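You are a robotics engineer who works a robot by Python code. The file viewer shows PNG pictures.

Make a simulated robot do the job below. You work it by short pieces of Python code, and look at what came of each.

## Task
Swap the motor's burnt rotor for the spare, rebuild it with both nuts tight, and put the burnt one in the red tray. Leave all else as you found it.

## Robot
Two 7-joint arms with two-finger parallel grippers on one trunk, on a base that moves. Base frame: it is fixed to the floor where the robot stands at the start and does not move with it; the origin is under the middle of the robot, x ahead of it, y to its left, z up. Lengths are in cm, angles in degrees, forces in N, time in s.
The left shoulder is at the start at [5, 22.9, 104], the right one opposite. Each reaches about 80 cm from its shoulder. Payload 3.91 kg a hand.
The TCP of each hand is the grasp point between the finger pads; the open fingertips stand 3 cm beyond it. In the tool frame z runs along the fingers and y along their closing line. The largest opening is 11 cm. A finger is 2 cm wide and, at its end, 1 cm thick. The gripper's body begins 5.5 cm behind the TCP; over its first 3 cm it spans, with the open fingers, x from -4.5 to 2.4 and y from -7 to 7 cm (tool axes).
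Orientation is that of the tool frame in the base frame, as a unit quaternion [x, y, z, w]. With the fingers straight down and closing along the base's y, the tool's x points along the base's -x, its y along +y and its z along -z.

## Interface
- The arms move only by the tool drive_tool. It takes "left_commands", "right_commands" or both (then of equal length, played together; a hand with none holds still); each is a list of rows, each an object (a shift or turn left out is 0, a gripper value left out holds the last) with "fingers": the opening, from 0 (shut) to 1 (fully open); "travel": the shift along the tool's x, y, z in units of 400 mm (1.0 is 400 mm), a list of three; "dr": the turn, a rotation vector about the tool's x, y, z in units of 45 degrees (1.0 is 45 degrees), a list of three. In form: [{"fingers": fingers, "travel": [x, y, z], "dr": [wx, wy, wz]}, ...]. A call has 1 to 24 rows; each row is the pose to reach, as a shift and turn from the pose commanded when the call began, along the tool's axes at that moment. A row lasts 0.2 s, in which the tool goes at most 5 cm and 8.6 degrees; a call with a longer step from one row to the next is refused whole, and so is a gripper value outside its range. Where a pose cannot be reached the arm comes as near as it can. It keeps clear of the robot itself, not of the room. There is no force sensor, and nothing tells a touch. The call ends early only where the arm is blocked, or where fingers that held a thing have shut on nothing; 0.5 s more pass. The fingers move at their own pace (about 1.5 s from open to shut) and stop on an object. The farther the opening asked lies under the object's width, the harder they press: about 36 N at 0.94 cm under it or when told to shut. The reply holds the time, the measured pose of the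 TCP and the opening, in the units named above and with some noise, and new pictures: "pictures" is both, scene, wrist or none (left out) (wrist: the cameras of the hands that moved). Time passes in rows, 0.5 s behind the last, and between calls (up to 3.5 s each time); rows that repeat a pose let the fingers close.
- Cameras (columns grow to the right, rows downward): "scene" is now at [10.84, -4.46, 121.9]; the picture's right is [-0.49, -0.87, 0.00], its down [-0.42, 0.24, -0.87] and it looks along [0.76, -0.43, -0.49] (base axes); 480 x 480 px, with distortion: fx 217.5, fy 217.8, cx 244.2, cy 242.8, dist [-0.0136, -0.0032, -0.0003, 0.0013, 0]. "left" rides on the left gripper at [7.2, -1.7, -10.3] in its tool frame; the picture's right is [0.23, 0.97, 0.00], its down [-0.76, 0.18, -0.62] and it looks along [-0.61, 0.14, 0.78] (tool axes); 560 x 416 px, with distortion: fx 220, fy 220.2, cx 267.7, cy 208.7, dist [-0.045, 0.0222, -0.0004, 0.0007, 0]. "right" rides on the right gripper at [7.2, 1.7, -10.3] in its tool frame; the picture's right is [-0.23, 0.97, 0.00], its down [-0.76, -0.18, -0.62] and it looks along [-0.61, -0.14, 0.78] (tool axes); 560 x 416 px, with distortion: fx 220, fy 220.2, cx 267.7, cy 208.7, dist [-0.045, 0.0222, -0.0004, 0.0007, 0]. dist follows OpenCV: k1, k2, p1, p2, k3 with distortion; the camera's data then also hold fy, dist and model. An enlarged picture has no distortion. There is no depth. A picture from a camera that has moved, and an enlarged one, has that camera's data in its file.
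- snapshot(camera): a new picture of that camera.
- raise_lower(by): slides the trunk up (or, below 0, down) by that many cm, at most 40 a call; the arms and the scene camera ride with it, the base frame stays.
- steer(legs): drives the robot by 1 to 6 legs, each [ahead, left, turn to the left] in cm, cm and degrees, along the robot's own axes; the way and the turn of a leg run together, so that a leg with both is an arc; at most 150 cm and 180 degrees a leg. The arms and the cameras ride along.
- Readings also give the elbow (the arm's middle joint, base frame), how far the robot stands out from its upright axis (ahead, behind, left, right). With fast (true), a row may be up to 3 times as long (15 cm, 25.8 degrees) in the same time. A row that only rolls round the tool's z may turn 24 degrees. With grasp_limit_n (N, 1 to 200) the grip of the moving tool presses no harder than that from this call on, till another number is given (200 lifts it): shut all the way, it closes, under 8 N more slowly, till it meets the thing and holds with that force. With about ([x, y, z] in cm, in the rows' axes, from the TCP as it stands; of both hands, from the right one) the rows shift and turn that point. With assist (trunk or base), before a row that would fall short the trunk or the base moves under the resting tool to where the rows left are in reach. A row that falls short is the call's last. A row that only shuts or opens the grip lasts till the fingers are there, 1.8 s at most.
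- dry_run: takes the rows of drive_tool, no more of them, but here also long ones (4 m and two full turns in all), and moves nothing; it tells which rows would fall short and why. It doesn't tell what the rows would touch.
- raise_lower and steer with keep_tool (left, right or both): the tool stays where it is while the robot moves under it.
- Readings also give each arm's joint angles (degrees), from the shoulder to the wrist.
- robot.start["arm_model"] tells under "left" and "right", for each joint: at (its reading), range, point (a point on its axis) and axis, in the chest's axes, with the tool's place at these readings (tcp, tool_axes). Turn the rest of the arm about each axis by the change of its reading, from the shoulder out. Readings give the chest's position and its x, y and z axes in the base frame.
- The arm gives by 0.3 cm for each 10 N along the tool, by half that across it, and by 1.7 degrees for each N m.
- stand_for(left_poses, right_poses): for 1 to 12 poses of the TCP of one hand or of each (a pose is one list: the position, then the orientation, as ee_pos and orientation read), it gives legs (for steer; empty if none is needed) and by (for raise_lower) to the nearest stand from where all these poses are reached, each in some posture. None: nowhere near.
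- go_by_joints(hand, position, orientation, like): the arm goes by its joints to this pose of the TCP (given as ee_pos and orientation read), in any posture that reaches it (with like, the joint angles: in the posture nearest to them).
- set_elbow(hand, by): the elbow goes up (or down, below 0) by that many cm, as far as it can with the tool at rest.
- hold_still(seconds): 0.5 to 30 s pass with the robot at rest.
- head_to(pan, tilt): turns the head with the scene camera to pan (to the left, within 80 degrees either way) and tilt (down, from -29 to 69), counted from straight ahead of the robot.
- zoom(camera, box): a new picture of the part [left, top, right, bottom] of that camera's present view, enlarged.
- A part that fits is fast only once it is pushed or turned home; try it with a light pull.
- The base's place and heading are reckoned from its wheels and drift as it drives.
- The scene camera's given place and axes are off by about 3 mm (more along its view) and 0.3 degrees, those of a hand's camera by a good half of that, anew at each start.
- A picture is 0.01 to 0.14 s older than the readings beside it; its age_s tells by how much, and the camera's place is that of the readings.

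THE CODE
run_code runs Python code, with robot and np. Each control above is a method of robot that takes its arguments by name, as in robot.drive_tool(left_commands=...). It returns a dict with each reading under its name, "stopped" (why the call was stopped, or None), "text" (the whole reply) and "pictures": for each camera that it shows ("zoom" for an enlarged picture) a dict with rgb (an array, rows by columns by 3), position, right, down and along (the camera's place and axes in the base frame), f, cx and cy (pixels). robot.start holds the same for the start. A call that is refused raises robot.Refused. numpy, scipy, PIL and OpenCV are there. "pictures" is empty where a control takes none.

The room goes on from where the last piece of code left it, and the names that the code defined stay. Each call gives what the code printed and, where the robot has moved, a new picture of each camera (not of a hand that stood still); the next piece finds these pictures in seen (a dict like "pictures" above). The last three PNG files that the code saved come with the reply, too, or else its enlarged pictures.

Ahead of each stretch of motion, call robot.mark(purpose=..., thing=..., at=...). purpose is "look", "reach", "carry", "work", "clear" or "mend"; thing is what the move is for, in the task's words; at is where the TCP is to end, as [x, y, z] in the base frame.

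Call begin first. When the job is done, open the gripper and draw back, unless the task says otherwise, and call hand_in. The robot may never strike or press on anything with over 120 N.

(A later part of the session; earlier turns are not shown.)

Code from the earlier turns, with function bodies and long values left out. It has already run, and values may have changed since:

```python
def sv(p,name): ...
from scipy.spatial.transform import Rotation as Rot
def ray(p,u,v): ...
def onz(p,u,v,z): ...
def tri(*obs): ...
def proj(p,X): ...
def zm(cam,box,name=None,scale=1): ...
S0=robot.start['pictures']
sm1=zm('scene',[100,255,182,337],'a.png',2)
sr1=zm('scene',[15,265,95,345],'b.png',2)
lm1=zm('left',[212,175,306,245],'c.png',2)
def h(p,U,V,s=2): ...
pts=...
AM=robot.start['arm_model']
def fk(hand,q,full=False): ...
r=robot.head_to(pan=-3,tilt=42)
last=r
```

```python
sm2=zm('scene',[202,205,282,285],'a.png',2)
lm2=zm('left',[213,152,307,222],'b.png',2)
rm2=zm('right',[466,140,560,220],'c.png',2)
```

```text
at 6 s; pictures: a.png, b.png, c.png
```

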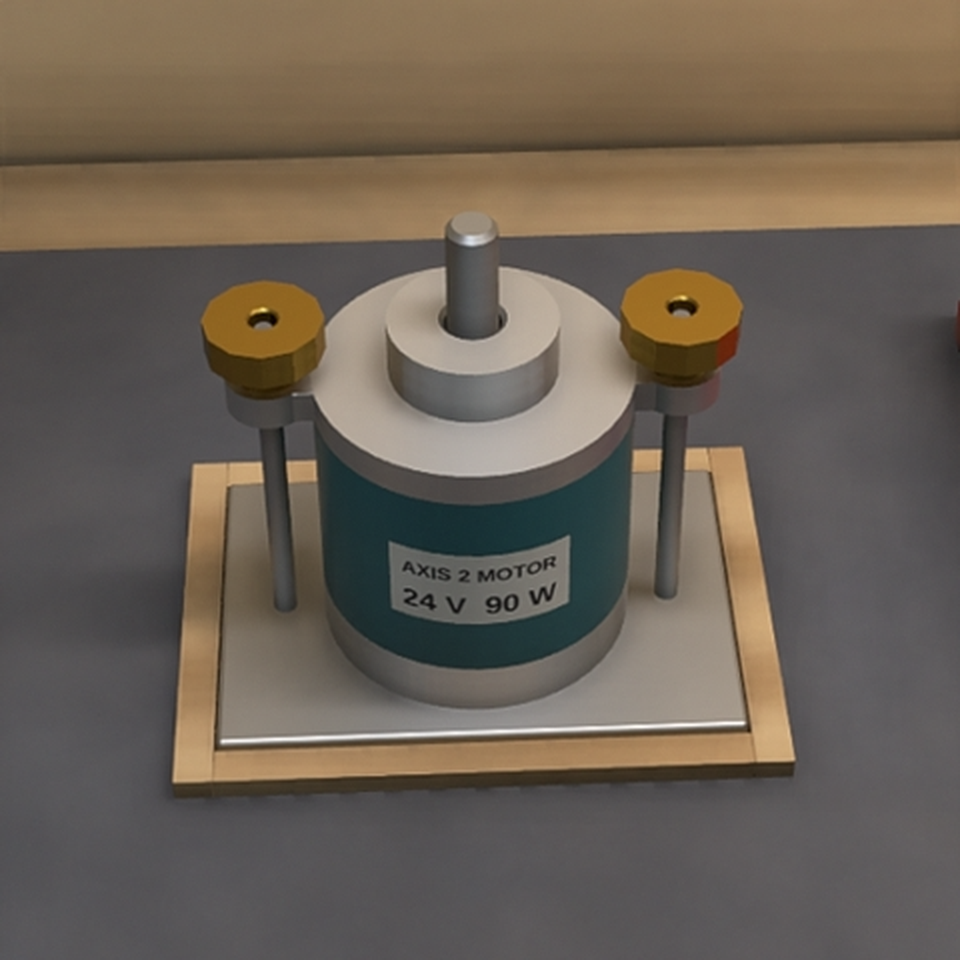

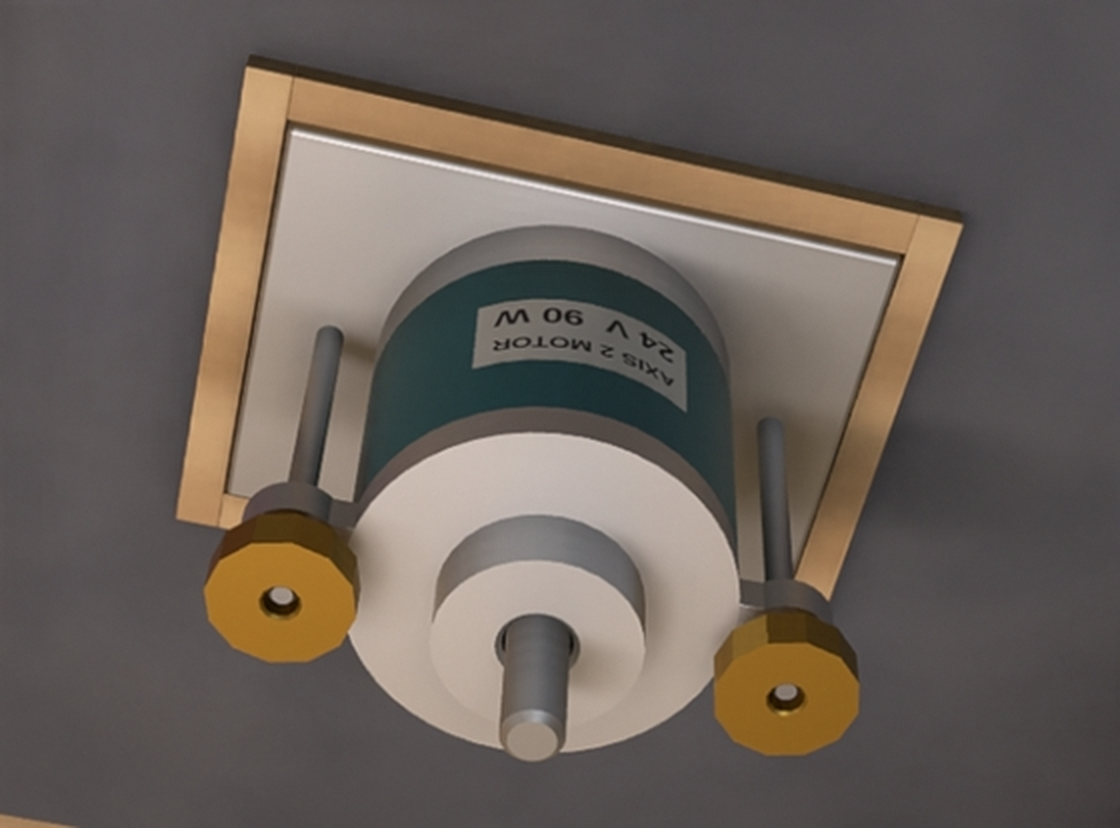

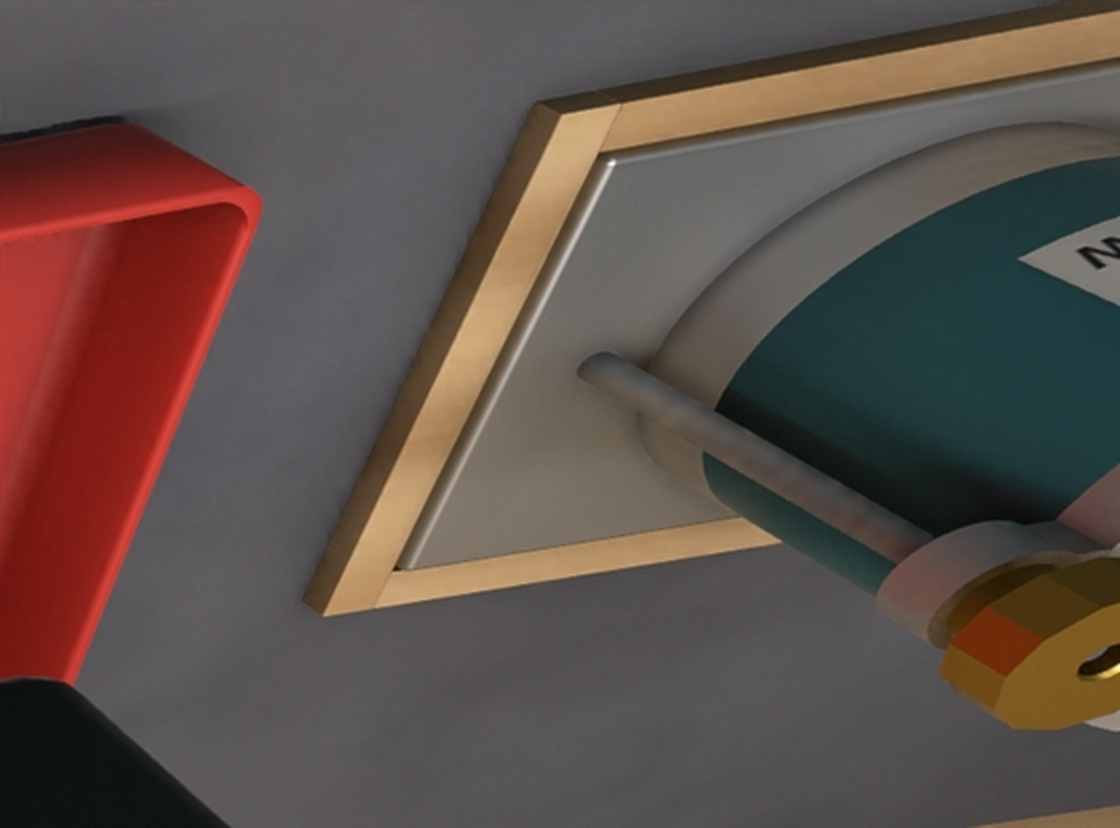

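```python
sr2=zm('scene',[142,195,222,275],'a.png',2)
lr2=zm('left',[275,185,369,255],'b.png',2)
st2=zm('scene',[266,207,346,287],'c.png',2)
```

```text
at 6 s; pictures: a.png, b.png, c.png
```

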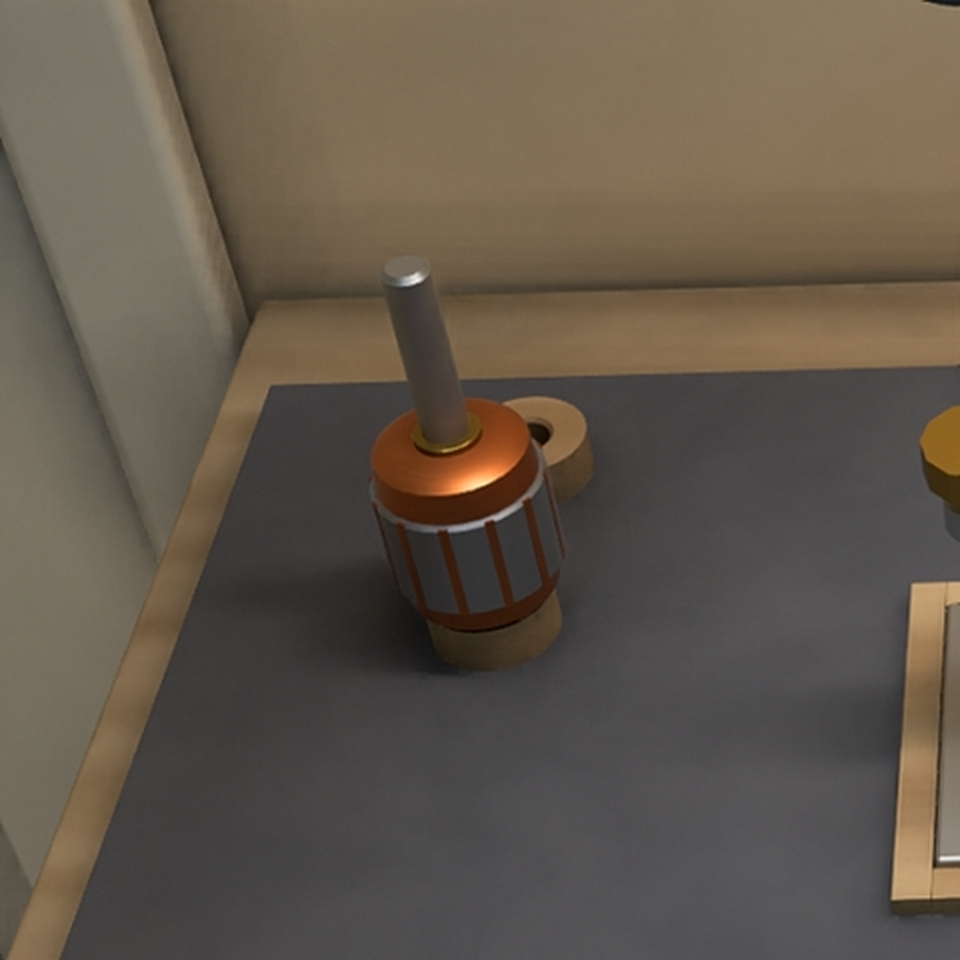

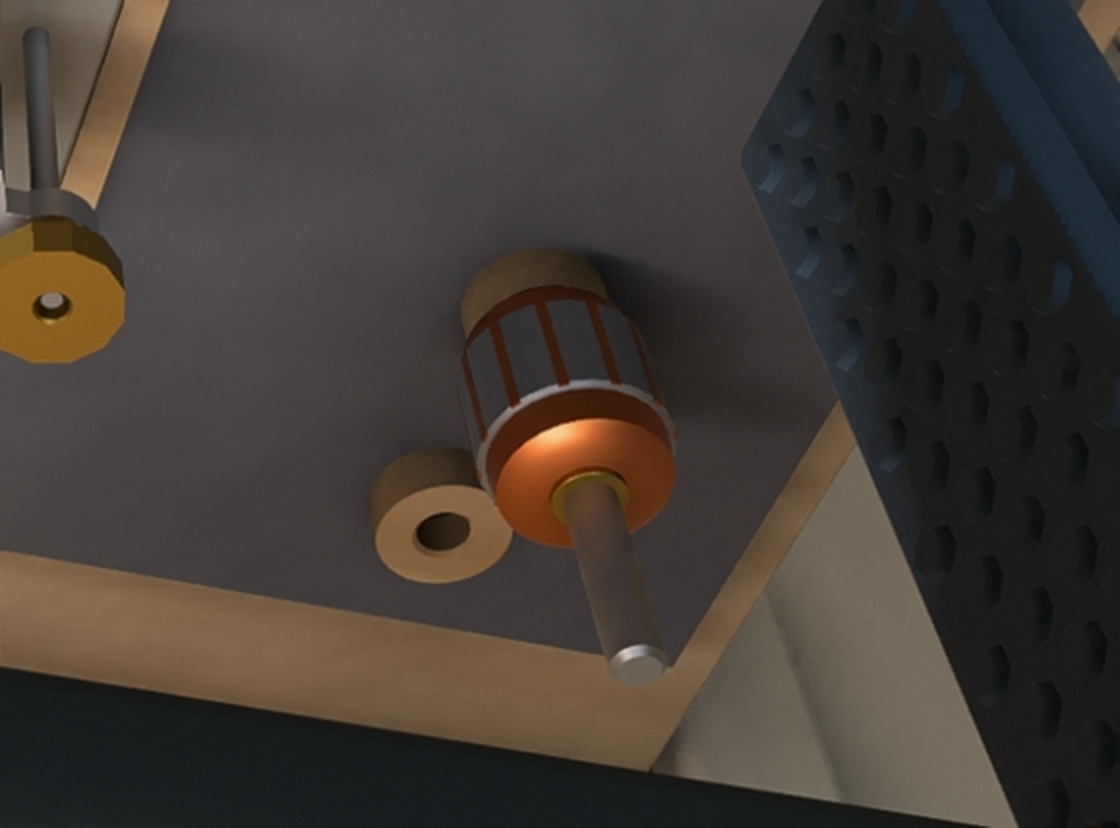

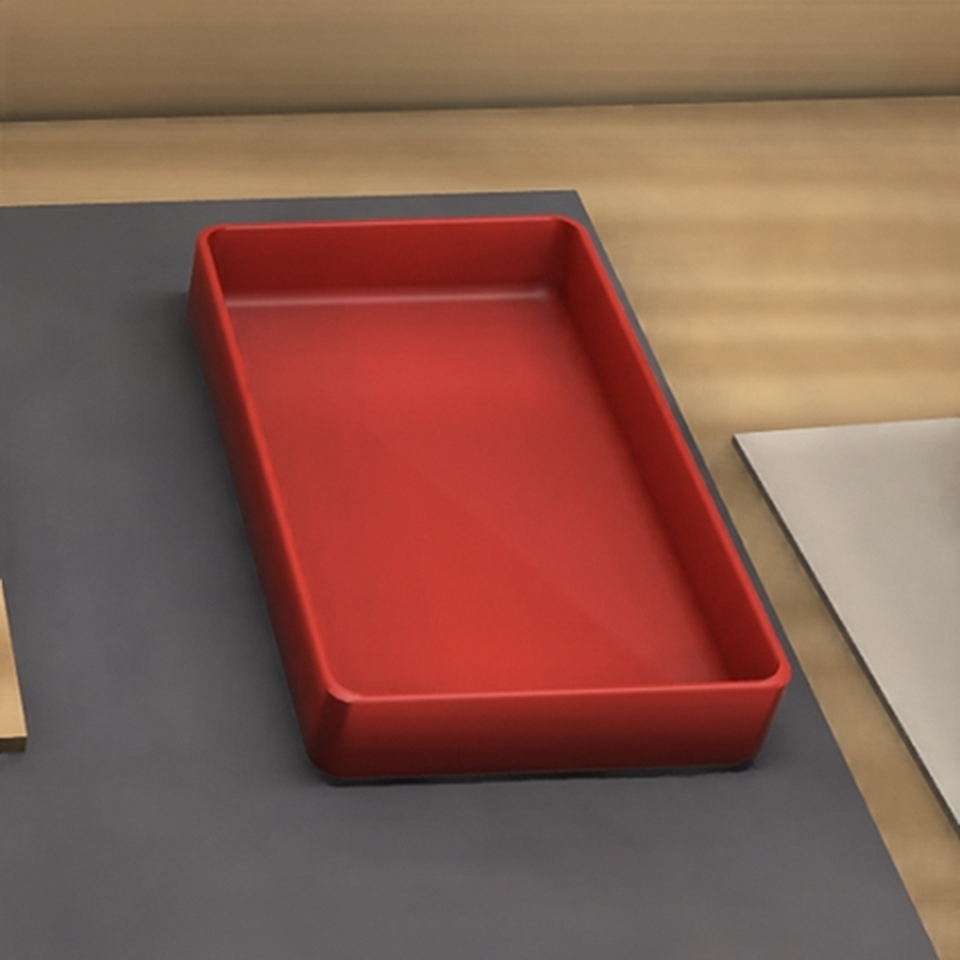

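```python
from scipy.optimize import least_squares
OBS=[]
def add(cam,p,d,s=2,sig=1.0):
    for n,(U,V) in d.items():
        _,u,v=h(p,U,V,s); OBS.append((n,cam,p,u,v,sig))
for n,(a,b) in pts.items():
    if n in('frFRb','frFLb','boss','studR','studL'): add('scene',sm1,{n:a},sig=2);add('left',lm1,{n:b},sig=2)
    else: add('scene',sm1,{n:a});add('left',lm1,{n:b})
add('scene',sm2,dict(nutL=(262,319),nutR=(682,306),frFL=(172,784),frFR=(795,762),frBL=(192,464),frBR=(746,447),labTL=(388,542),labTR=(570,535),labBL=(391,610),labBR=(569,603),shaft=(472,223),boss=(473,320),frFLb=(173,798),frFRb=(794,776)))
add('left',lm2,dict(nutR=(280,602),nutL=(786,698),frFR=(246,66),frFL=(963,223),frBR=(176,519),labTL=(687,411),labTR=(472,368),labBL=(686,346),labBR=(479,309),shaft=(532,741),boss=(538,645),frFRb=(251,55),frFLb=(962,212)))
add('right',rm2,dict(frFR=(559,114),frFRb=(538,102),frBR=(324,617),labBR=(1018,259)))
add('scene',sr2,dict(spare=(405,267),ring2=(535,432),matBL=(271,386),collar=(447,430)),sig=1.5)
add('left',lr2,dict(spare=(638,670),ring2=(443,534),matBL=(672,667),collar=(591,500)),sig=1.5)
def pkey(p): return tuple(np.round(np.r_[p['position'],p['along']],4))
def CR(p): 
    R=np.stack([p['right'],p['down'],p['along']],1); return Rot.from_matrix(R).as_matrix()
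CAL={c:np.zeros(6) for c in('scene','left','right')};PT={};PN={}
def corr(p,cam,e=None):
    e=CAL[cam]+PN.get(pkey(p),0) if e is None else e
    R=CR(p);q=dict(p);q['position']=np.array(p['position'])+R@e[:3]
    R2=R@Rot.from_rotvec(np.radians(e[3:])).as_matrix()
    q['right'],q['down'],q['along']=R2.T
    return q
EXTRA=[]
def ba(verbose=True):
    names=sorted({o[0] for o in OBS});keys=sorted({pkey(o[2]) for o in OBS});cams=list(CAL)
    for n in names:
        if n not in PT: PT[n]=tri(*[(o[2],o[3],o[4]) for o in OBS if o[0]==n])[0]
    x0=np.r_[np.concatenate([CAL[c] for c in cams]),np.zeros(6*len(keys)),np.concatenate([PT[n] for n in names])]
    ci=np.array([cams.index(o[1]) for o in OBS]);ki=np.array([keys.index(pkey(o[2])) for o in OBS]);ni=np.array([names.index(o[0]) for o in OBS])
    Rs=np.array([CR(o[2]) for o in OBS]);Ps=np.array([o[2]['position'] for o in OBS]);F=np.array([[o[2]['f'],o[2]['cx'],o[2]['cy'],o[3],o[4],o[5]] for o in OBS])
    sc=np.array([[.25,.25,.4,.25,.25,.25],[.14,.14,.22,.15,.15,.15],[.14,.14,.22,.15,.15,.15]]);sk=np.array([.04,.04,.04,.06,.06,.06])
    def un(x): return x[:18].reshape(3,6),x[18:18+6*len(keys)].reshape(-1,6),x[18+6*len(keys):].reshape(-1,3)
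    def f(x):
        C,Kk,X=un(x);e=C[ci]+Kk[ki]
        c=np.einsum('nij,ni->nj',Rs,X[ni]-Ps)-e[:,:3]
        c=Rot.from_rotvec(np.radians(e[:,3:])).inv().apply(c)
        res=np.stack([(F[:,0]*c[:,0]/c[:,2]+F[:,1]-F[:,3])/F[:,5],(F[:,0]*c[:,1]/c[:,2]+F[:,2]-F[:,4])/F[:,5]],1).ravel()
        D=dict(zip(names,X))
        ex=[(D['nutL'][2]-D['nutR'][2])/.03,(D['frFL'][2]-D['frFR'][2])/.02,(D['frBR'][2]-D['frFR'][2])/.02,(D['frBL'][2]-D['frFR'][2])/.02]
        for g in EXTRA: ex+=list(g(D,dict(zip(cams,C))))
        return np.r_[res,(C/sc).ravel(),(Kk/sk).ravel(),ex]
    s=least_squares(f,x0,loss='soft_l1',f_scale=2)
    C,Kk,X=un(s.x)
    for c,v in zip(cams,C): CAL[c]=v
    for k,v in zip(keys,Kk): PN[k]=v
    sd=np.sqrt(np.diag(np.linalg.pinv(s.jac.T@s.jac)));sC,_,sX=un(sd)
    for n,v,e in zip(names,X,sX):
        PT[n]=v
        if verbose is True or (verbose and n in verbose): print(n,v,e)
    rr=s.fun[:2*len(OBS)].reshape(-1,2)
    print('rms',np.sqrt((rr**2).mean()),'worst',[(OBS[i][0],OBS[i][1],rr[i]) for i in np.argsort(-np.abs(rr).max(1))[:3]])
    for c,v,e in zip(cams,C,sC): print(c,v,e)
PT['frBL']=np.array([70.5,-30,84.])
ba()
```

```text
boss [ 66.9  -36.12  90.85] [0.27 0.15 0.27]
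collar [ 73.59 -18.06  87.78] [0.43 0.26 0.4 ]
frBL [ 73.16 -29.19  81.54] [0.29 0.19 0.26]
frBR [ 71.79 -44.02  81.55] [0.27 0.15 0.26]
frFL [ 61.93 -28.22  81.54] [0.22 0.17 0.26]
frFLb [ 61.95 -28.19  81.04] [0.25 0.18 0.32]
frFR [ 60.59 -43.01  81.54] [0.21 0.14 0.26]
frFRb [ 60.58 -42.98  81.04] [0.22 0.14 0.26]
labBL [ 63.61 -33.75  84.94] [0.25 0.15 0.27]
labBR [ 63.47 -37.92  84.78] [0.23 0.15 0.25]
labTL [ 63.82 -33.74  87.01] [0.24 0.15 0.26]
labTR [ 63.51 -37.92  86.94] [0.24 0.14 0.26]
matBL [ 85.74 -10.4   80.56] [0.66 0.39 0.58]
nutL [ 67.31 -31.33  91.07] [0.25 0.16 0.24]
nutR [ 66.42 -40.92  91.07] [0.25 0.14 0.24]
ring2 [ 79.62 -18.95  82.81] [0.55 0.28 0.51]
shaft [ 66.91 -36.12  93.62] [0.29 0.15 0.27]
spare [ 73.73 -18.04  92.68] [0.42 0.26 0.36]
studL [ 67.47 -31.28  81.57] [0.44 0.18 0.46]
studR [ 66.49 -40.93  81.69] [0.45 0.16 0.49]
rms 0.33986348314109965 worst [('labBL', 'left', array([0.84, 1.66])), ('frBR', 'scene', array([-1.25,  0.09])), ('labBL', 'scene', array([0.96, 0.3 ]))]
scene [ 0.09  0.37 -0.32 -0.22 -0.17 -0.01] [0.16 0.19 0.16 0.16 0.16 0.13]
left [-0.02  0.09  0.03 -0.01 -0.03 -0.07] [0.12 0.13 0.15 0.12 0.12 0.12]
right [-0.01 -0.   -0.06  0.06 -0.05  0.06] [0.13 0.12 0.19 0.13 0.14 0.13]
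at 6 s; pictures: none, as the robot has not moved
```

```python
from scipy.spatial.transform import Slerp
from scipy.ndimage import gaussian_filter1d, map_coordinates, gaussian_filter
DOWN=Rot.from_quat([0,1,0,0])
def Y(psi): return Rot.from_euler('z',psi,degrees=True)*DOWN
def yaw(R): 
    e=(R*DOWN.inv()).as_euler('zyx',degrees=True); return e
CMD={hh:[np.array(last[hh+'_ee_pos'],float),Y(-4.8)] for hh in('left','right')}
CMD['left'][0]=np.array([44.25,-37.08,118.66]);CMD['right'][0]=np.array([38.84,-80.95,108.48])
FING={'left':1.0,'right':1.0};LOG=[]
def mkrows(hand,poses):
    p0,R0=CMD[hand];rows=[]
    for p,R,f in poses:
        d=dict(travel=(R0.inv().apply(np.array(p)-p0)/40).tolist(),dr=((R0.inv()*R).as_rotvec(degrees=True)/45).tolist())
        if f is not None: d['fingers']=float(f)
        rows.append(d)
    return rows
def report(hand,r):
    m=np.array(r[hand+'_ee_pos']);Rm=Rot.from_quat(r[hand+'_orientation'])
    print(hand,'t',r['time_s'],'pos',m,'err',m-CMD[hand][0],'rerr',(Rm*CMD[hand][1].inv()).as_rotvec(degrees=True),'open',r[hand+'_opening'],'q',r[hand+'_joint angles'],'chest z',r['chest position'][2],'STOP' if r['stopped'] else '',r['stopped'] or '')
def send(hand,poses,**kw):
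    global last
    for i in range(0,len(poses),24):
        ch=poses[i:i+24]
        r=robot.drive_tool(**{hand+'_commands':mkrows(hand,ch)},**kw);last=r
        CMD[hand]=[np.array(ch[-1][0],float),ch[-1][1]]
        for c in ch:
            if c[2] is not None: FING[hand]=c[2]
        LOG.append((hand,CMD[hand][0].copy(),CMD[hand][1],r));report(hand,r)
        if r['stopped']: print(r['text']); raise RuntimeError('stopped')
    return r
def path(hand,wps,v=3.5,w=7.5,blend=0.6,ease=1.5,start=None):
    # wps: (pos, R or None, opening cm or None[, v])
    p,R=start or CMD[hand];f=FING[hand];P=[p];Rs=[R];Fs=[f];T=[0.];usef=False
    for wp in wps:
        p2=np.array(wp[0],float);R2=wp[1] if wp[1] is not None else R
        f2=f if len(wp)<3 or wp[2] is None else wp[2]/11;usef|=f2!=f
        vv=wp[3] if len(wp)>3 else v
        T.append(T[-1]+max(np.linalg.norm(p2-p)/vv,np.degrees((R.inv()*R2).magnitude())/w,.3))
        p,R,f=p2,R2,f2;P.append(p);Rs.append(R);Fs.append(f)
    T=np.array(T);P=np.array(P);Q=np.array([r.as_quat() for r in Rs])
    pad=1.5*blend;N=int(np.ceil(T[-1]+2*pad));dt=.02
    t=np.arange(-5,T[-1]+5,dt);tc=np.clip(t,0,T[-1])
    PP=np.stack([np.interp(tc,T,P[:,i]) for i in range(3)],1)
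    QQ=Slerp(T,Rot.from_quat(Q))(tc).as_quat()
    for i in range(1,len(QQ)):
        if QQ[i]@QQ[i-1]<0: QQ[i]*=-1
    PP=gaussian_filter1d(PP,blend/dt,axis=0,mode='nearest',truncate=2);QQ=gaussian_filter1d(QQ,blend/dt,axis=0,mode='nearest',truncate=2)
    out=[]
    for s in np.linspace(-pad,T[-1]+pad,N+1)[1:]:
        i=int(round((s+5)/dt));out.append((PP[i],Rot.from_quat(QQ[i]),float(np.interp(s,T,Fs)) if usef else None))
    out[-1]=(P[-1],Rs[-1],Fs[-1] if usef else None)
    return out
def go(hand,wps,v=3.5,w=7.5,blend=.6,**kw): return send(hand,path(hand,wps,v,w,blend),**kw)
def dry(hand,poses):
    idx=np.unique(np.linspace(0,len(poses)-1,min(24,len(poses))).round().astype(int))
    print(len(poses),'rows;',robot.dry_run(**{hand+'_commands':mkrows(hand,[poses[i] for i in idx])})['text'])
def grip(hand,cm,**kw): return send(hand,[(CMD[hand][0],CMD[hand][1],cm/11)],**kw)
pl=corr(lm2,'left')
V=np.array([onz(*h(pl,*u),91.07)[:2] for u in [(769,642),(805,641),(838,654),(858,678),(859,709),(841,737),(808,754),(769,755),(735,741),(715,715),(715,684),(735,658)]])
c=V.mean(0);a=np.degrees(np.arctan2(*(V-c).T[::-1]));print(c,np.linalg.norm(V-c,axis=1),a%30)
ps=path('left',[([66.5,-31.5,101],Y(36),4.4),([67.3,-31.33,98.5],Y(40),4.4)])
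dry('left',ps)
robot.mark(purpose='reach',thing='left nut',at=[67.3,-31.3,93.1])
send('left',ps)
lm3=zm('left',[170,110,370,260],'a.png',2)
sm3=zm('scene',[192,195,272,275],'b.png',2)
```

```text
[ 67.3  -31.31] [1.39 1.39 1.4  1.4  1.4  1.43 1.46 1.45 1.44 1.42 1.41 1.39] [24.22 26.45 27.48 28.49 27.12 26.   26.02 26.18 26.16 25.54 24.55 24.67]
11 rows; every row is in reach
left t 9.1 pos [ 67.48 -31.36  98.4 ] err [ 0.18 -0.03 -0.1 ] rerr [0.22 0.08 0.13] open 4.31 q [98.3, 4.7, -97.4, 52.6, -79.4, 90.0, -87.8] chest z 112.97
at 9 s; pictures: scene, left, a.png, b.png
```

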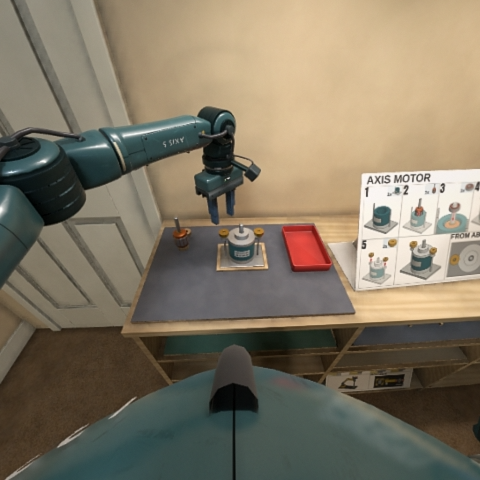

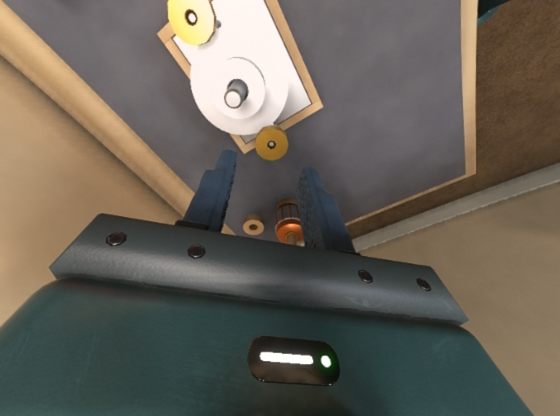

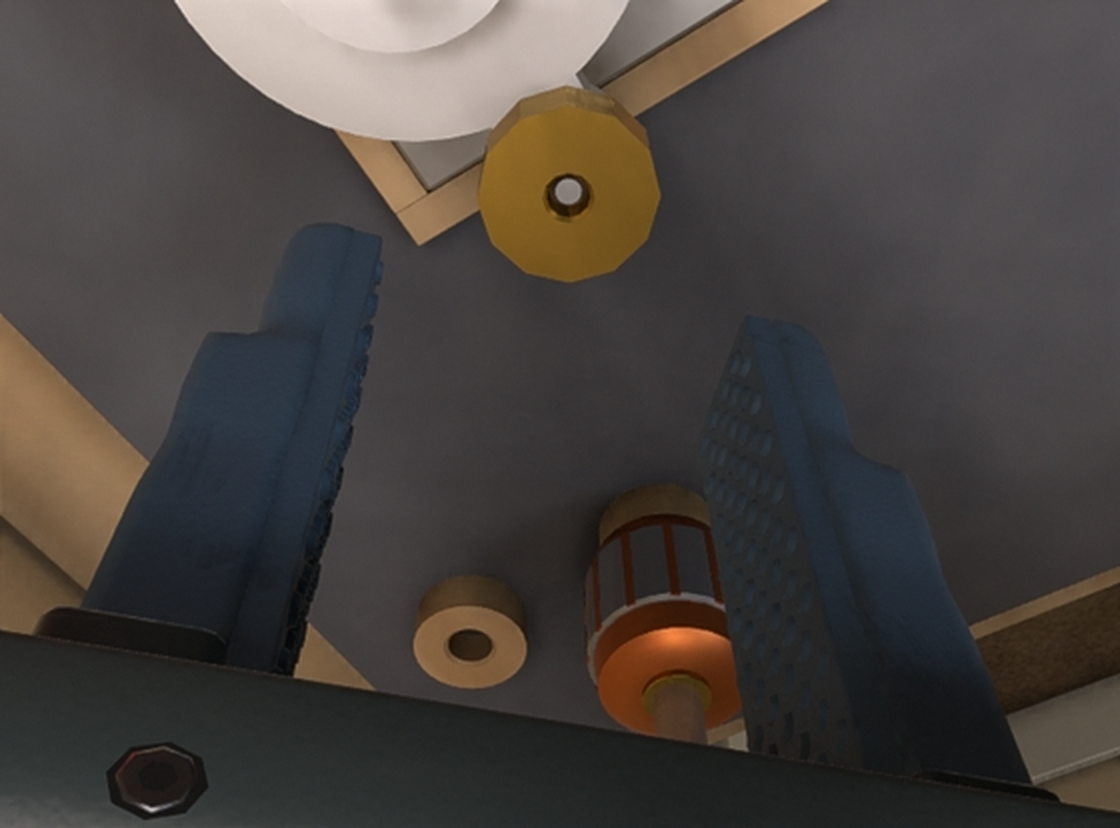

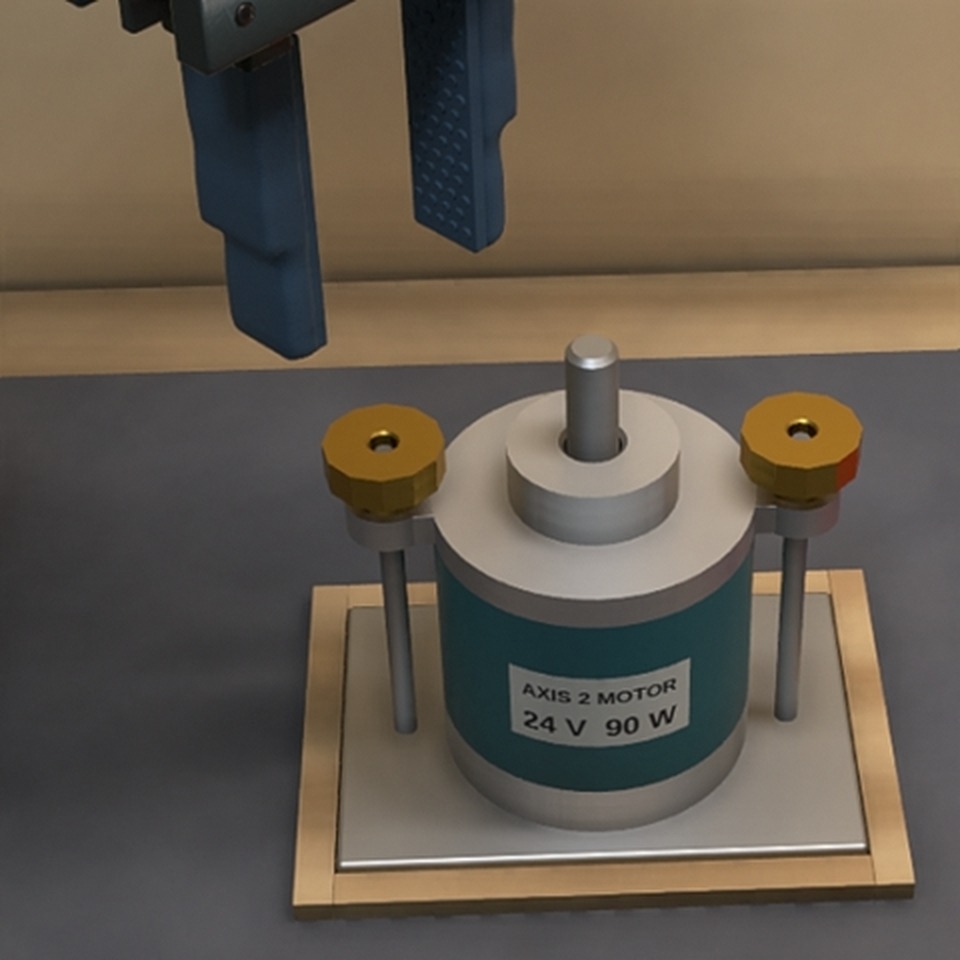

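```python
lm3b=zm('left',[130,0,350,165],'a.png',2)
q=corr(lm3b,'left')
for n in PT: print(n,proj(q,PT[n])[0]*2+.5)
print(lm3b['position'], Rot.from_quat(last['left_orientation']).inv().apply(lm3b['position']-last['left_ee_pos']))
print(Rot.from_quat(robot.start['left_orientation']).inv().apply(S0['left']['position']-robot.start['left_ee_pos']))
print(last['left_orientation'], last['left_ee_pos'])
```

```text
frBL [576.48 770.76]
boss [536.47 454.7 ]
collar [ 806.07 1173.99]
frBR [136.5  167.66]
frFL [962.64 535.67]
frFLb [958.35 531.53]
frFR [ 605.7  -296.79]
frFRb [ 609.16 -284.86]
labBL [782.19 389.55]
labBR [654.1  159.69]
labTL [780.32 415.96]
labTR [648.18 159.14]
matBL [ 645.92 1277.15]
nutL [704.99 723.54]
nutR [301.93  84.94]
ring2 [ 627.4 1127.6]
shaft [510.61 497.24]
spare [ 817.59 1321.34]
studL [698.21 574.32]
studR [439.03 120.96]
[ 62.99 -37.31 108.88] [  7.25  -1.62 -10.5 ]
[  7.18  -1.73 -10.31]
[-0.343, 0.939, 0.002, 0.0] [67.48, -31.36, 98.4]
at 9 s; pictures: a.png
```

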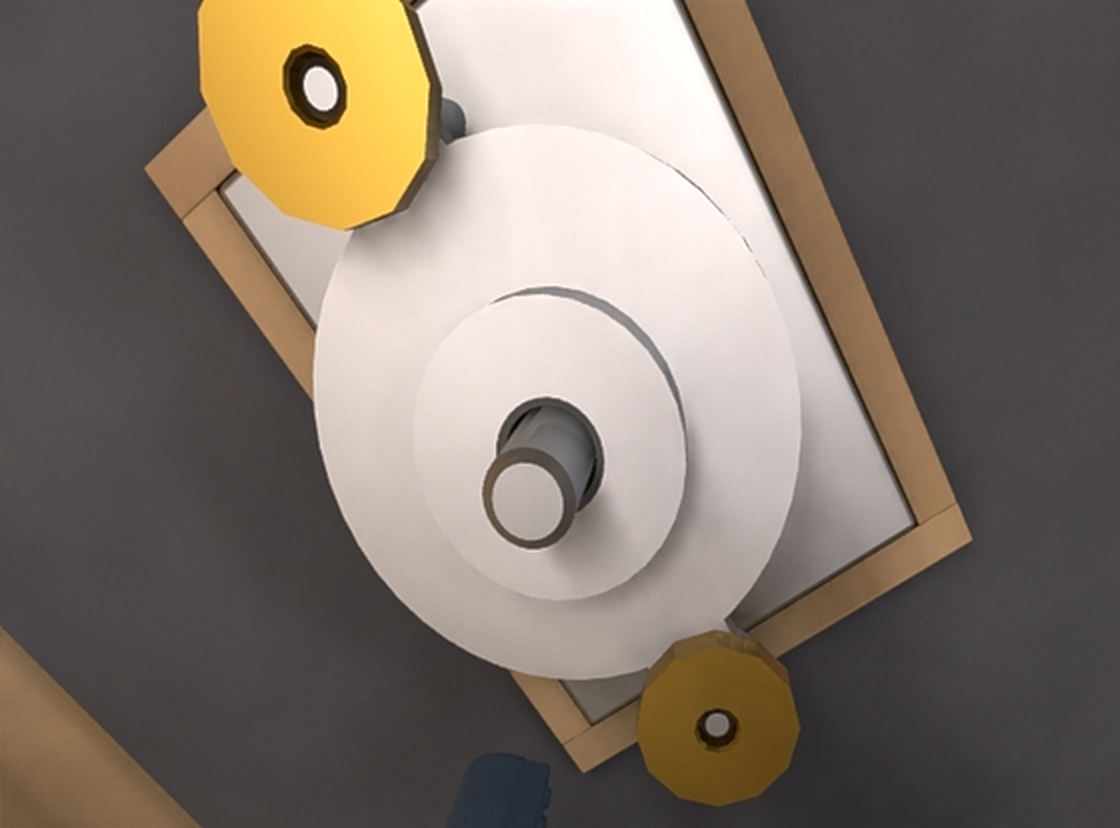

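```python
MNT={'left':(np.array([7.18,-1.68,-10.32]),Rot.from_matrix(np.array([[0.228,0.9737,0],[-0.7616,0.1785,-0.623],[-0.6066,0.1419,0.7822]]).T)),
     'right':(np.array([7.18,1.68,-10.32]),Rot.from_matrix(np.array([[-0.228,0.9737,0],[-0.7616,-0.1785,-0.623],[-0.6066,-0.1419,0.7822]]).T))}
def tcp(hand,p):
    R=Rot.from_matrix(CR(p))*MNT[hand][1].inv();return np.array(p['position'])-R.apply(MNT[hand][0]),R
for nm,p in [('S0',S0['left']),('lm1',lm1),('lm2',lm2),('lm3',lm3),('seen',seen['left']),('lm3b',lm3b)]:
    a,b=tcp('left',p);print(nm,a,yaw(b))
for nm,p in [('S0',S0['right']),('rm2',rm2),('now',robot.snapshot(camera='right')['pictures']['right'])]:
    a,b=tcp('right',p);print(nm,a,yaw(b))
print(sm2['position'],sm3['position'],seen['scene']['position'],sm2['along']*100,sm3['along']*100,seen['scene']['along']*100)
add('left',lm3b,dict(frBL=(584,772),frBR=(145,169),frFL=(972,538),nutL=(717,728),nutR=(315,87),boss=(550,457),shaft=(528,501)))
add('left',lm3,dict(ring2=(470,646),collar=(677,700),nutL=(569,197),frBL=(420,246)))
add('scene',sm3,dict(nutL=(383,441),nutR=(801,429),frFL=(292,906),frFR=(914,884),frBL=(313,586),frBR=(863,570),shaft=(591,347)))
ba()
```

```text
S0 [ 34.86  -4.89 109.65] [ 0.02  0.01 -0.05]
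lm1 [ 44.18 -37.2  109.7 ] [-4.78 -0.07 -0.06]
lm2 [ 44.24 -37.17 118.71] [-4.93 -0.06  0.03]
lm3 [ 67.39 -31.36  98.58] [40.05  0.09  0.22]
seen [ 67.39 -31.36  98.58] [40.05  0.09  0.22]
lm3b [ 67.39 -31.36  98.58] [40.05  0.09  0.22]
S0 [ 33.3  -49.07  99.48] [ 0.02 -0.02 -0.03]
rm2 [ 38.98 -80.89 108.41] [-4.79 -0.06  0.02]
now [ 38.98 -80.89 108.42] [-4.79 -0.06  0.02]
[ 21.15 -30.72 128.91] [ 21.15 -30.72 129.01] [ 21.15 -30.72 129.01] [ 73.69 -10.14 -66.84] [ 73.68 -10.12 -66.84] [ 73.68 -10.12 -66.84]
boss [ 66.61 -36.09  91.06] [0.11 0.09 0.17]
collar [ 73.27 -18.11  88.05] [0.13 0.12 0.19]
frBL [ 72.84 -29.2   81.78] [0.12 0.1  0.17]
frBR [ 71.51 -43.94  81.79] [0.12 0.1  0.17]
frFL [ 61.7  -28.21  81.78] [0.1  0.09 0.17]
frFLb [ 61.72 -28.19  81.27] [0.15 0.09 0.24]
frFR [ 60.36 -42.94  81.78] [0.1  0.1  0.17]
frFRb [ 60.35 -42.91  81.28] [0.11 0.1  0.18]
labBL [ 63.37 -33.73  85.16] [0.14 0.09 0.21]
labBR [ 63.22 -37.87  85.01] [0.11 0.09 0.17]
labTL [ 63.57 -33.71  87.22] [0.14 0.09 0.2 ]
labTR [ 63.26 -37.87  87.16] [0.14 0.09 0.2 ]
matBL [ 85.43 -10.45  80.78] [0.52 0.26 0.48]
nutL [ 67.04 -31.31  91.26] [0.1  0.09 0.16]
nutR [ 66.17 -40.86  91.26] [0.11 0.09 0.16]
ring2 [ 79.54 -18.91  82.83] [0.18 0.14 0.24]
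shaft [ 66.61 -36.08  93.82] [0.11 0.09 0.16]
spare [ 73.44 -18.09  92.87] [0.32 0.16 0.3 ]
studL [ 67.22 -31.26  81.8 ] [0.37 0.11 0.41]
studR [ 66.24 -40.87  81.92] [0.4  0.12 0.45]
rms 0.34072037233152763 worst [('labBL', 'left', array([0.89, 1.66])), ('frBR', 'scene', array([-1.29,  0.06])), ('labBL', 'scene', array([0.96, 0.29]))]
scene [ 0.12  0.36 -0.37 -0.25 -0.2  -0.  ] [0.14 0.17 0.13 0.14 0.13 0.11]
left [-0.   -0.01 -0.04 -0.04  0.01 -0.07] [0.1  0.1  0.13 0.09 0.1  0.11]
right [ 0.05 -0.03 -0.18  0.1   0.04  0.04] [0.13 0.12 0.18 0.13 0.13 0.12]
at 9 s; pictures: none, as the robot has not moved
```

```python
OFF={'left':np.array([.09,-.03,.06]),'right':np.array([.1,.03,-.05])}
def state(hand):
    p=robot.snapshot(camera=hand)['pictures'][hand];a,b=tcp(hand,p)
    print(hand,'cam-tcp',a,'vs cmd',a-CMD[hand][0],'rot err',(b*CMD[hand][1].inv()).as_rotvec(degrees=True));return a,b
nl=np.array([67.04,-31.31,93.1])-OFF['left']
go('left',[(nl+[0,0,2.2],Y(41),4.0,2.5),(nl,Y(41),4.0,1.0)])
state('left')
lm4=zm('left',[200,100,340,205],'a.png',2)
grip('left',0)
state('left')
lm5=zm('left',[200,100,340,205],'b.png',2)
sm5=zm('scene',[192,195,272,275],'c.png',2)
```

```text
left t 10.7 pos [ 67.06 -31.23  92.97] err [ 0.11  0.05 -0.07] rerr [ 0.21  0.08 -0.04] open 4.02 q [93.4, 5.7, -99.4, 55.5, -82.1, 84.7, -85.1] chest z 112.97  
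left cam-tcp [ 67.   -31.38  93.04] vs cmd [ 0.05 -0.1  -0.  ] rot err [ 0.22  0.07 -0.04]
left t 11.5 pos [ 67.16 -31.47  93.14] err [ 0.21 -0.19  0.1 ] rerr [ 0.11  0.04 -0.04] open 2.63 q [93.5, 5.7, -99.3, 55.4, -82.1, 84.7, -85.1] chest z 112.97  
left cam-tcp [ 67.05 -31.49  93.09] vs cmd [ 0.1  -0.21  0.05] rot err [ 0.14  0.02 -0.07]
at 12 s; pictures: scene, left, a.png, b.png, c.png
```

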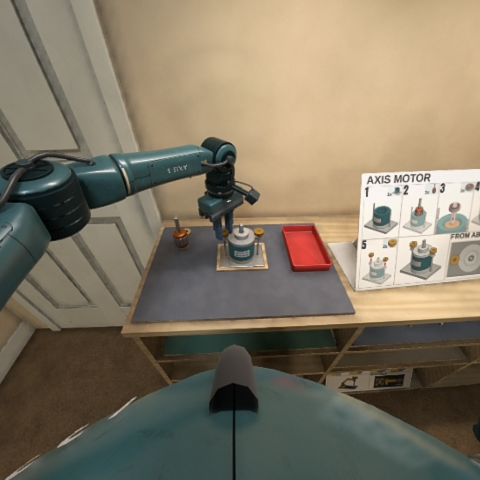

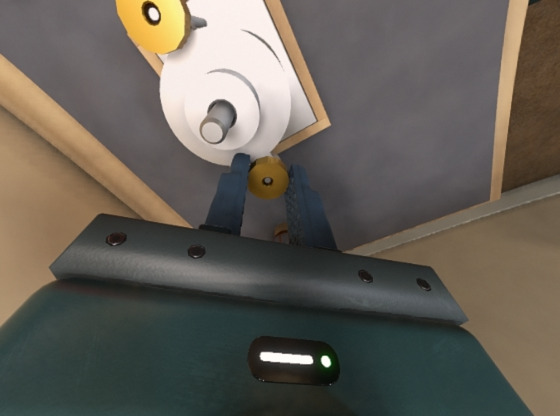

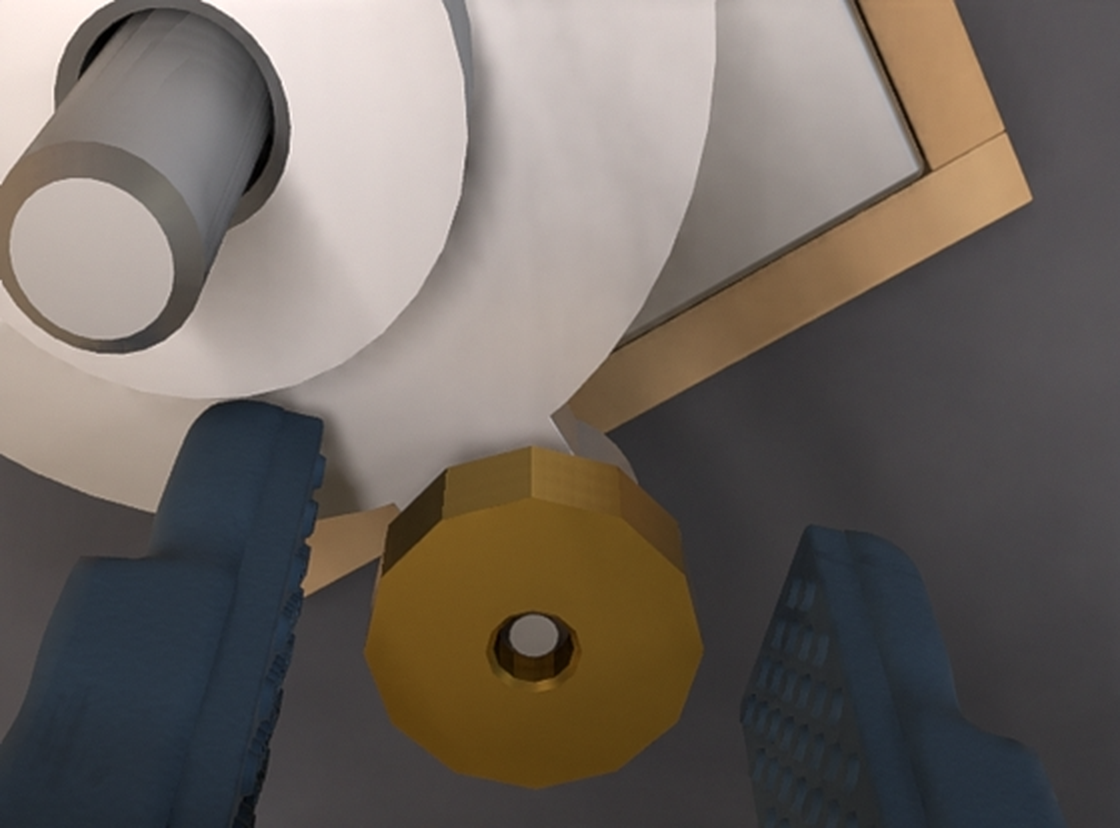

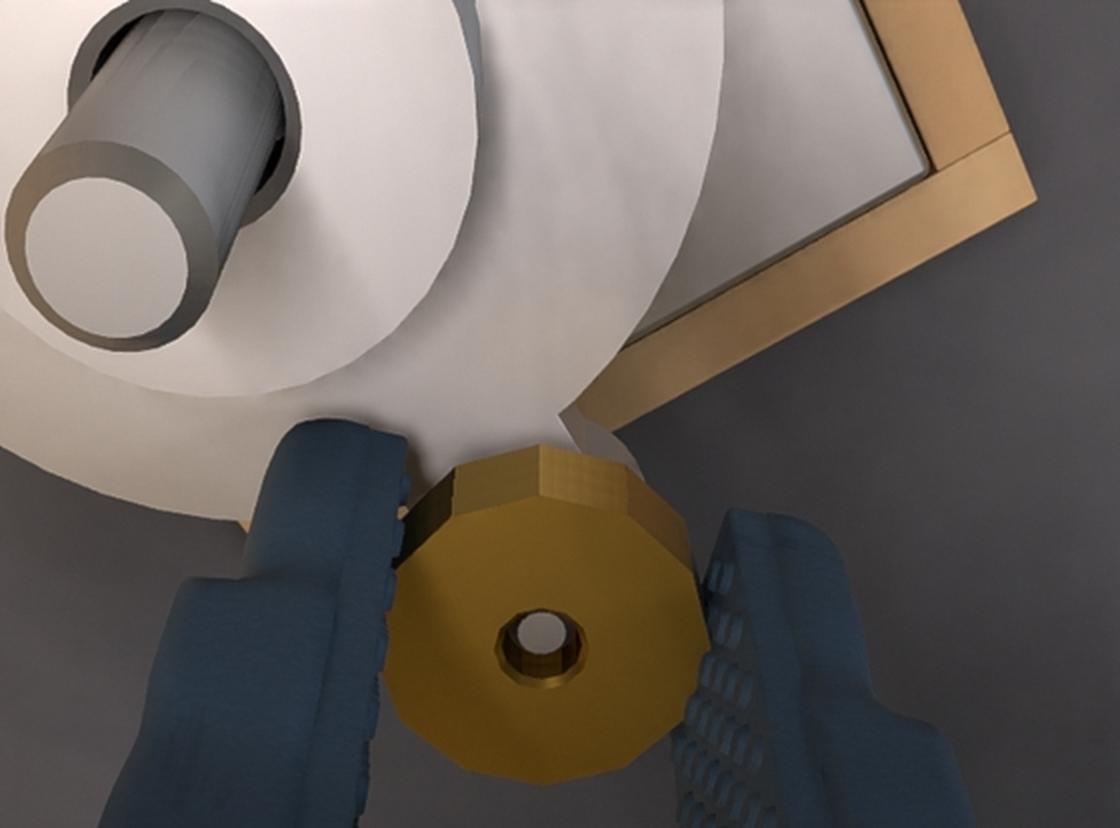

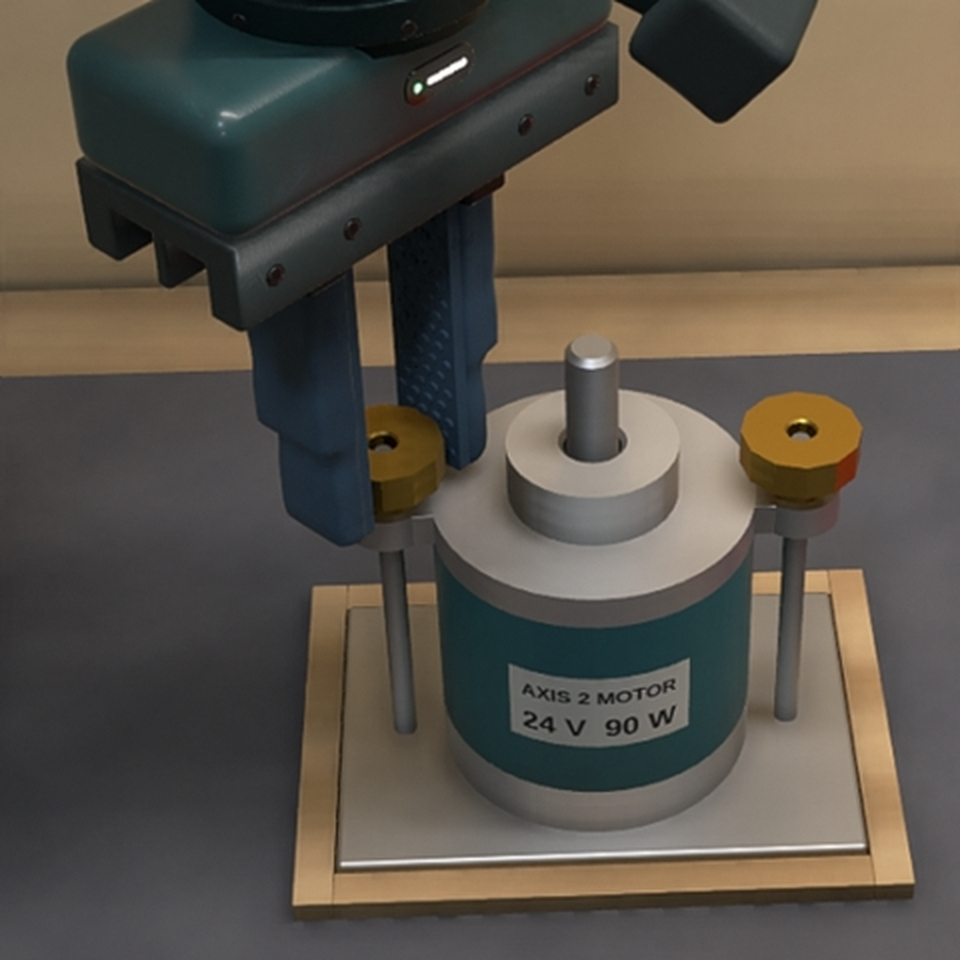

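```python
def intool(hand,p):
    q=dict(p);q['position']=MNT[hand][0];q['right'],q['down'],q['along']=MNT[hand][1].as_matrix().T
    return corr(q,hand,CAL[hand])
def lproj(p,X):
    X=np.atleast_2d(X)-p['position'];z=X@p['along'];return np.stack([p['f']*(X@p['right'])/z+p['cx'],p['f']*(X@p['down'])/z+p['cy']],1)
def fitgon(q,uv,z,s=2,r=1.4):
    V=np.array([onz(*h(q,*u,s=s),z)[:2] for u in uv]);c=V.mean(0)
    a=np.arctan2(*(V-c).T[::-1])
    sol=least_squares(lambda x:np.linalg.norm(V-x[:2],axis=1)-x[2],[*c,1.4]).x
    a=np.degrees(np.arctan2(*(V-sol[:2]).T[::-1]));ph=np.degrees(np.angle(np.exp(12j*np.radians(a)).mean()))/12
    k=r/sol[2];o=np.array(q['position'])
    print('at z',z,sol,'phase',round(ph%30,1),' if r=',r,o+(np.r_[sol[:2],z]-o)*k)
uv=[(541,495),(627,516),(692,572),(711,646),(624,766),(543,785),(463,768),(400,719),(455,513)]
fitgon(intool('left',lm5),uv,1.82); fitgon(corr(lm5,'left'),uv,91.26)
uv4=[(532,497),(618,517),(684,573),(704,648),(680,721),(616,771),(535,789),(455,771),(390,720),(365,647),(383,572),(446,516)]
fitgon(intool('left',lm4),uv4,1.82); fitgon(corr(lm4,'left'),uv4,91.26)
q=intool('left',lm4)
for u in [(322,419),(808,525),(741,715)]: print(onz(*h(q,*u),3.0))
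add('left',lm4,dict(nutL=(534,653),frFL=(1033,199),shaft=(92,260)))
ba(['nutL','nutR','shaft'])
```

```text
at z 1.82 [-0.09  0.01  1.4 ] phase 16.3  if r= 1.4 [-0.09  0.01  1.83]
at z 91.26 [ 67.12 -31.42   1.4 ] phase 24.6  if r= 1.4 [ 67.11 -31.42  91.27]
at z 1.82 [-0.13 -0.04  1.41] phase 16.6  if r= 1.4 [-0.07 -0.05  1.72]
at z 91.26 [ 67.11 -31.34   1.41] phase 24.3  if r= 1.4 [ 67.08 -31.37  91.33]
[ 0.94 -2.1   3.  ]
[0.94 2.13 3.  ]
[-1.08  2.16  3.  ]
nutL [ 67.07 -31.31  91.28] [0.09 0.08 0.15]
nutR [ 66.19 -40.86  91.28] [0.1  0.09 0.15]
shaft [ 66.63 -36.09  93.83] [0.1  0.09 0.16]
rms 0.345125068943106 worst [('labBL', 'left', array([0.88, 1.65])), ('frBR', 'scene', array([-1.31,  0.06])), ('frBR', 'left', array([-0.13, -0.98]))]
scene [ 0.11  0.34 -0.35 -0.24 -0.2   0.  ] [0.14 0.17 0.13 0.13 0.13 0.11]
left [ 0.02 -0.   -0.02 -0.06 -0.01 -0.07] [0.09 0.1  0.13 0.09 0.1  0.11]
right [ 0.05 -0.01 -0.18  0.09  0.04  0.05] [0.13 0.12 0.18 0.13 0.13 0.13]
at 12 s; pictures: none, as the robot has not moved
```

```python
PSI={'left':41.,'right':-4.8}
def prof(total,first=(8,16),lastr=(12,),mx=23.5):
    A=abs(total);st=list(first);en=list(lastr);rem=A-sum(st)-sum(en)
    if rem<=0:
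        n=max(1,int(np.ceil(A/8)));s=[A/n]*n
    else:
        n=int(np.ceil(rem/mx));s=st+[rem/n]*n+en
    return np.sign(total)*np.cumsum(s)
def turn(hand,total,dp=(0,0,0),first=(8,16),lastr=(12,),mx=23.5,f=None,**kw):
    a=prof(total,first,lastr,mx);p0=CMD[hand][0].copy();ps0=PSI[hand]
    ps=[(p0+np.array(dp)*x/total,Y(ps0+x),f) for x in a]
    r=send(hand,ps,**kw);PSI[hand]=ps0+total;return r
robot.mark(purpose='work',thing='left nut',at=[67.07,-31.35,93.2])
try:
    turn('left',249,dp=(.05,-.05,.1),first=(4,7,12,18))
except robot.Refused as e: print('refused',e)
state('left')
lm6=zm('left',[200,100,340,205],'b.png',2)
sm6=zm('scene',[192,195,272,275],'c.png',2)
```

```text
left t 14.7 pos [ 67.08 -31.21  93.13] err [ 0.08  0.12 -0.01] rerr [ 0.09 -0.07  0.11] open 2.63 q [100.3, 4.0, -113.3, 55.5, -68.4, 77.9, 162.1] chest z 112.89  
left cam-tcp [ 67.1  -31.21  93.21] vs cmd [0.1  0.12 0.07] rot err [ 0.1  -0.04  0.06]
at 15 s; pictures: scene, left, b.png, c.png
```

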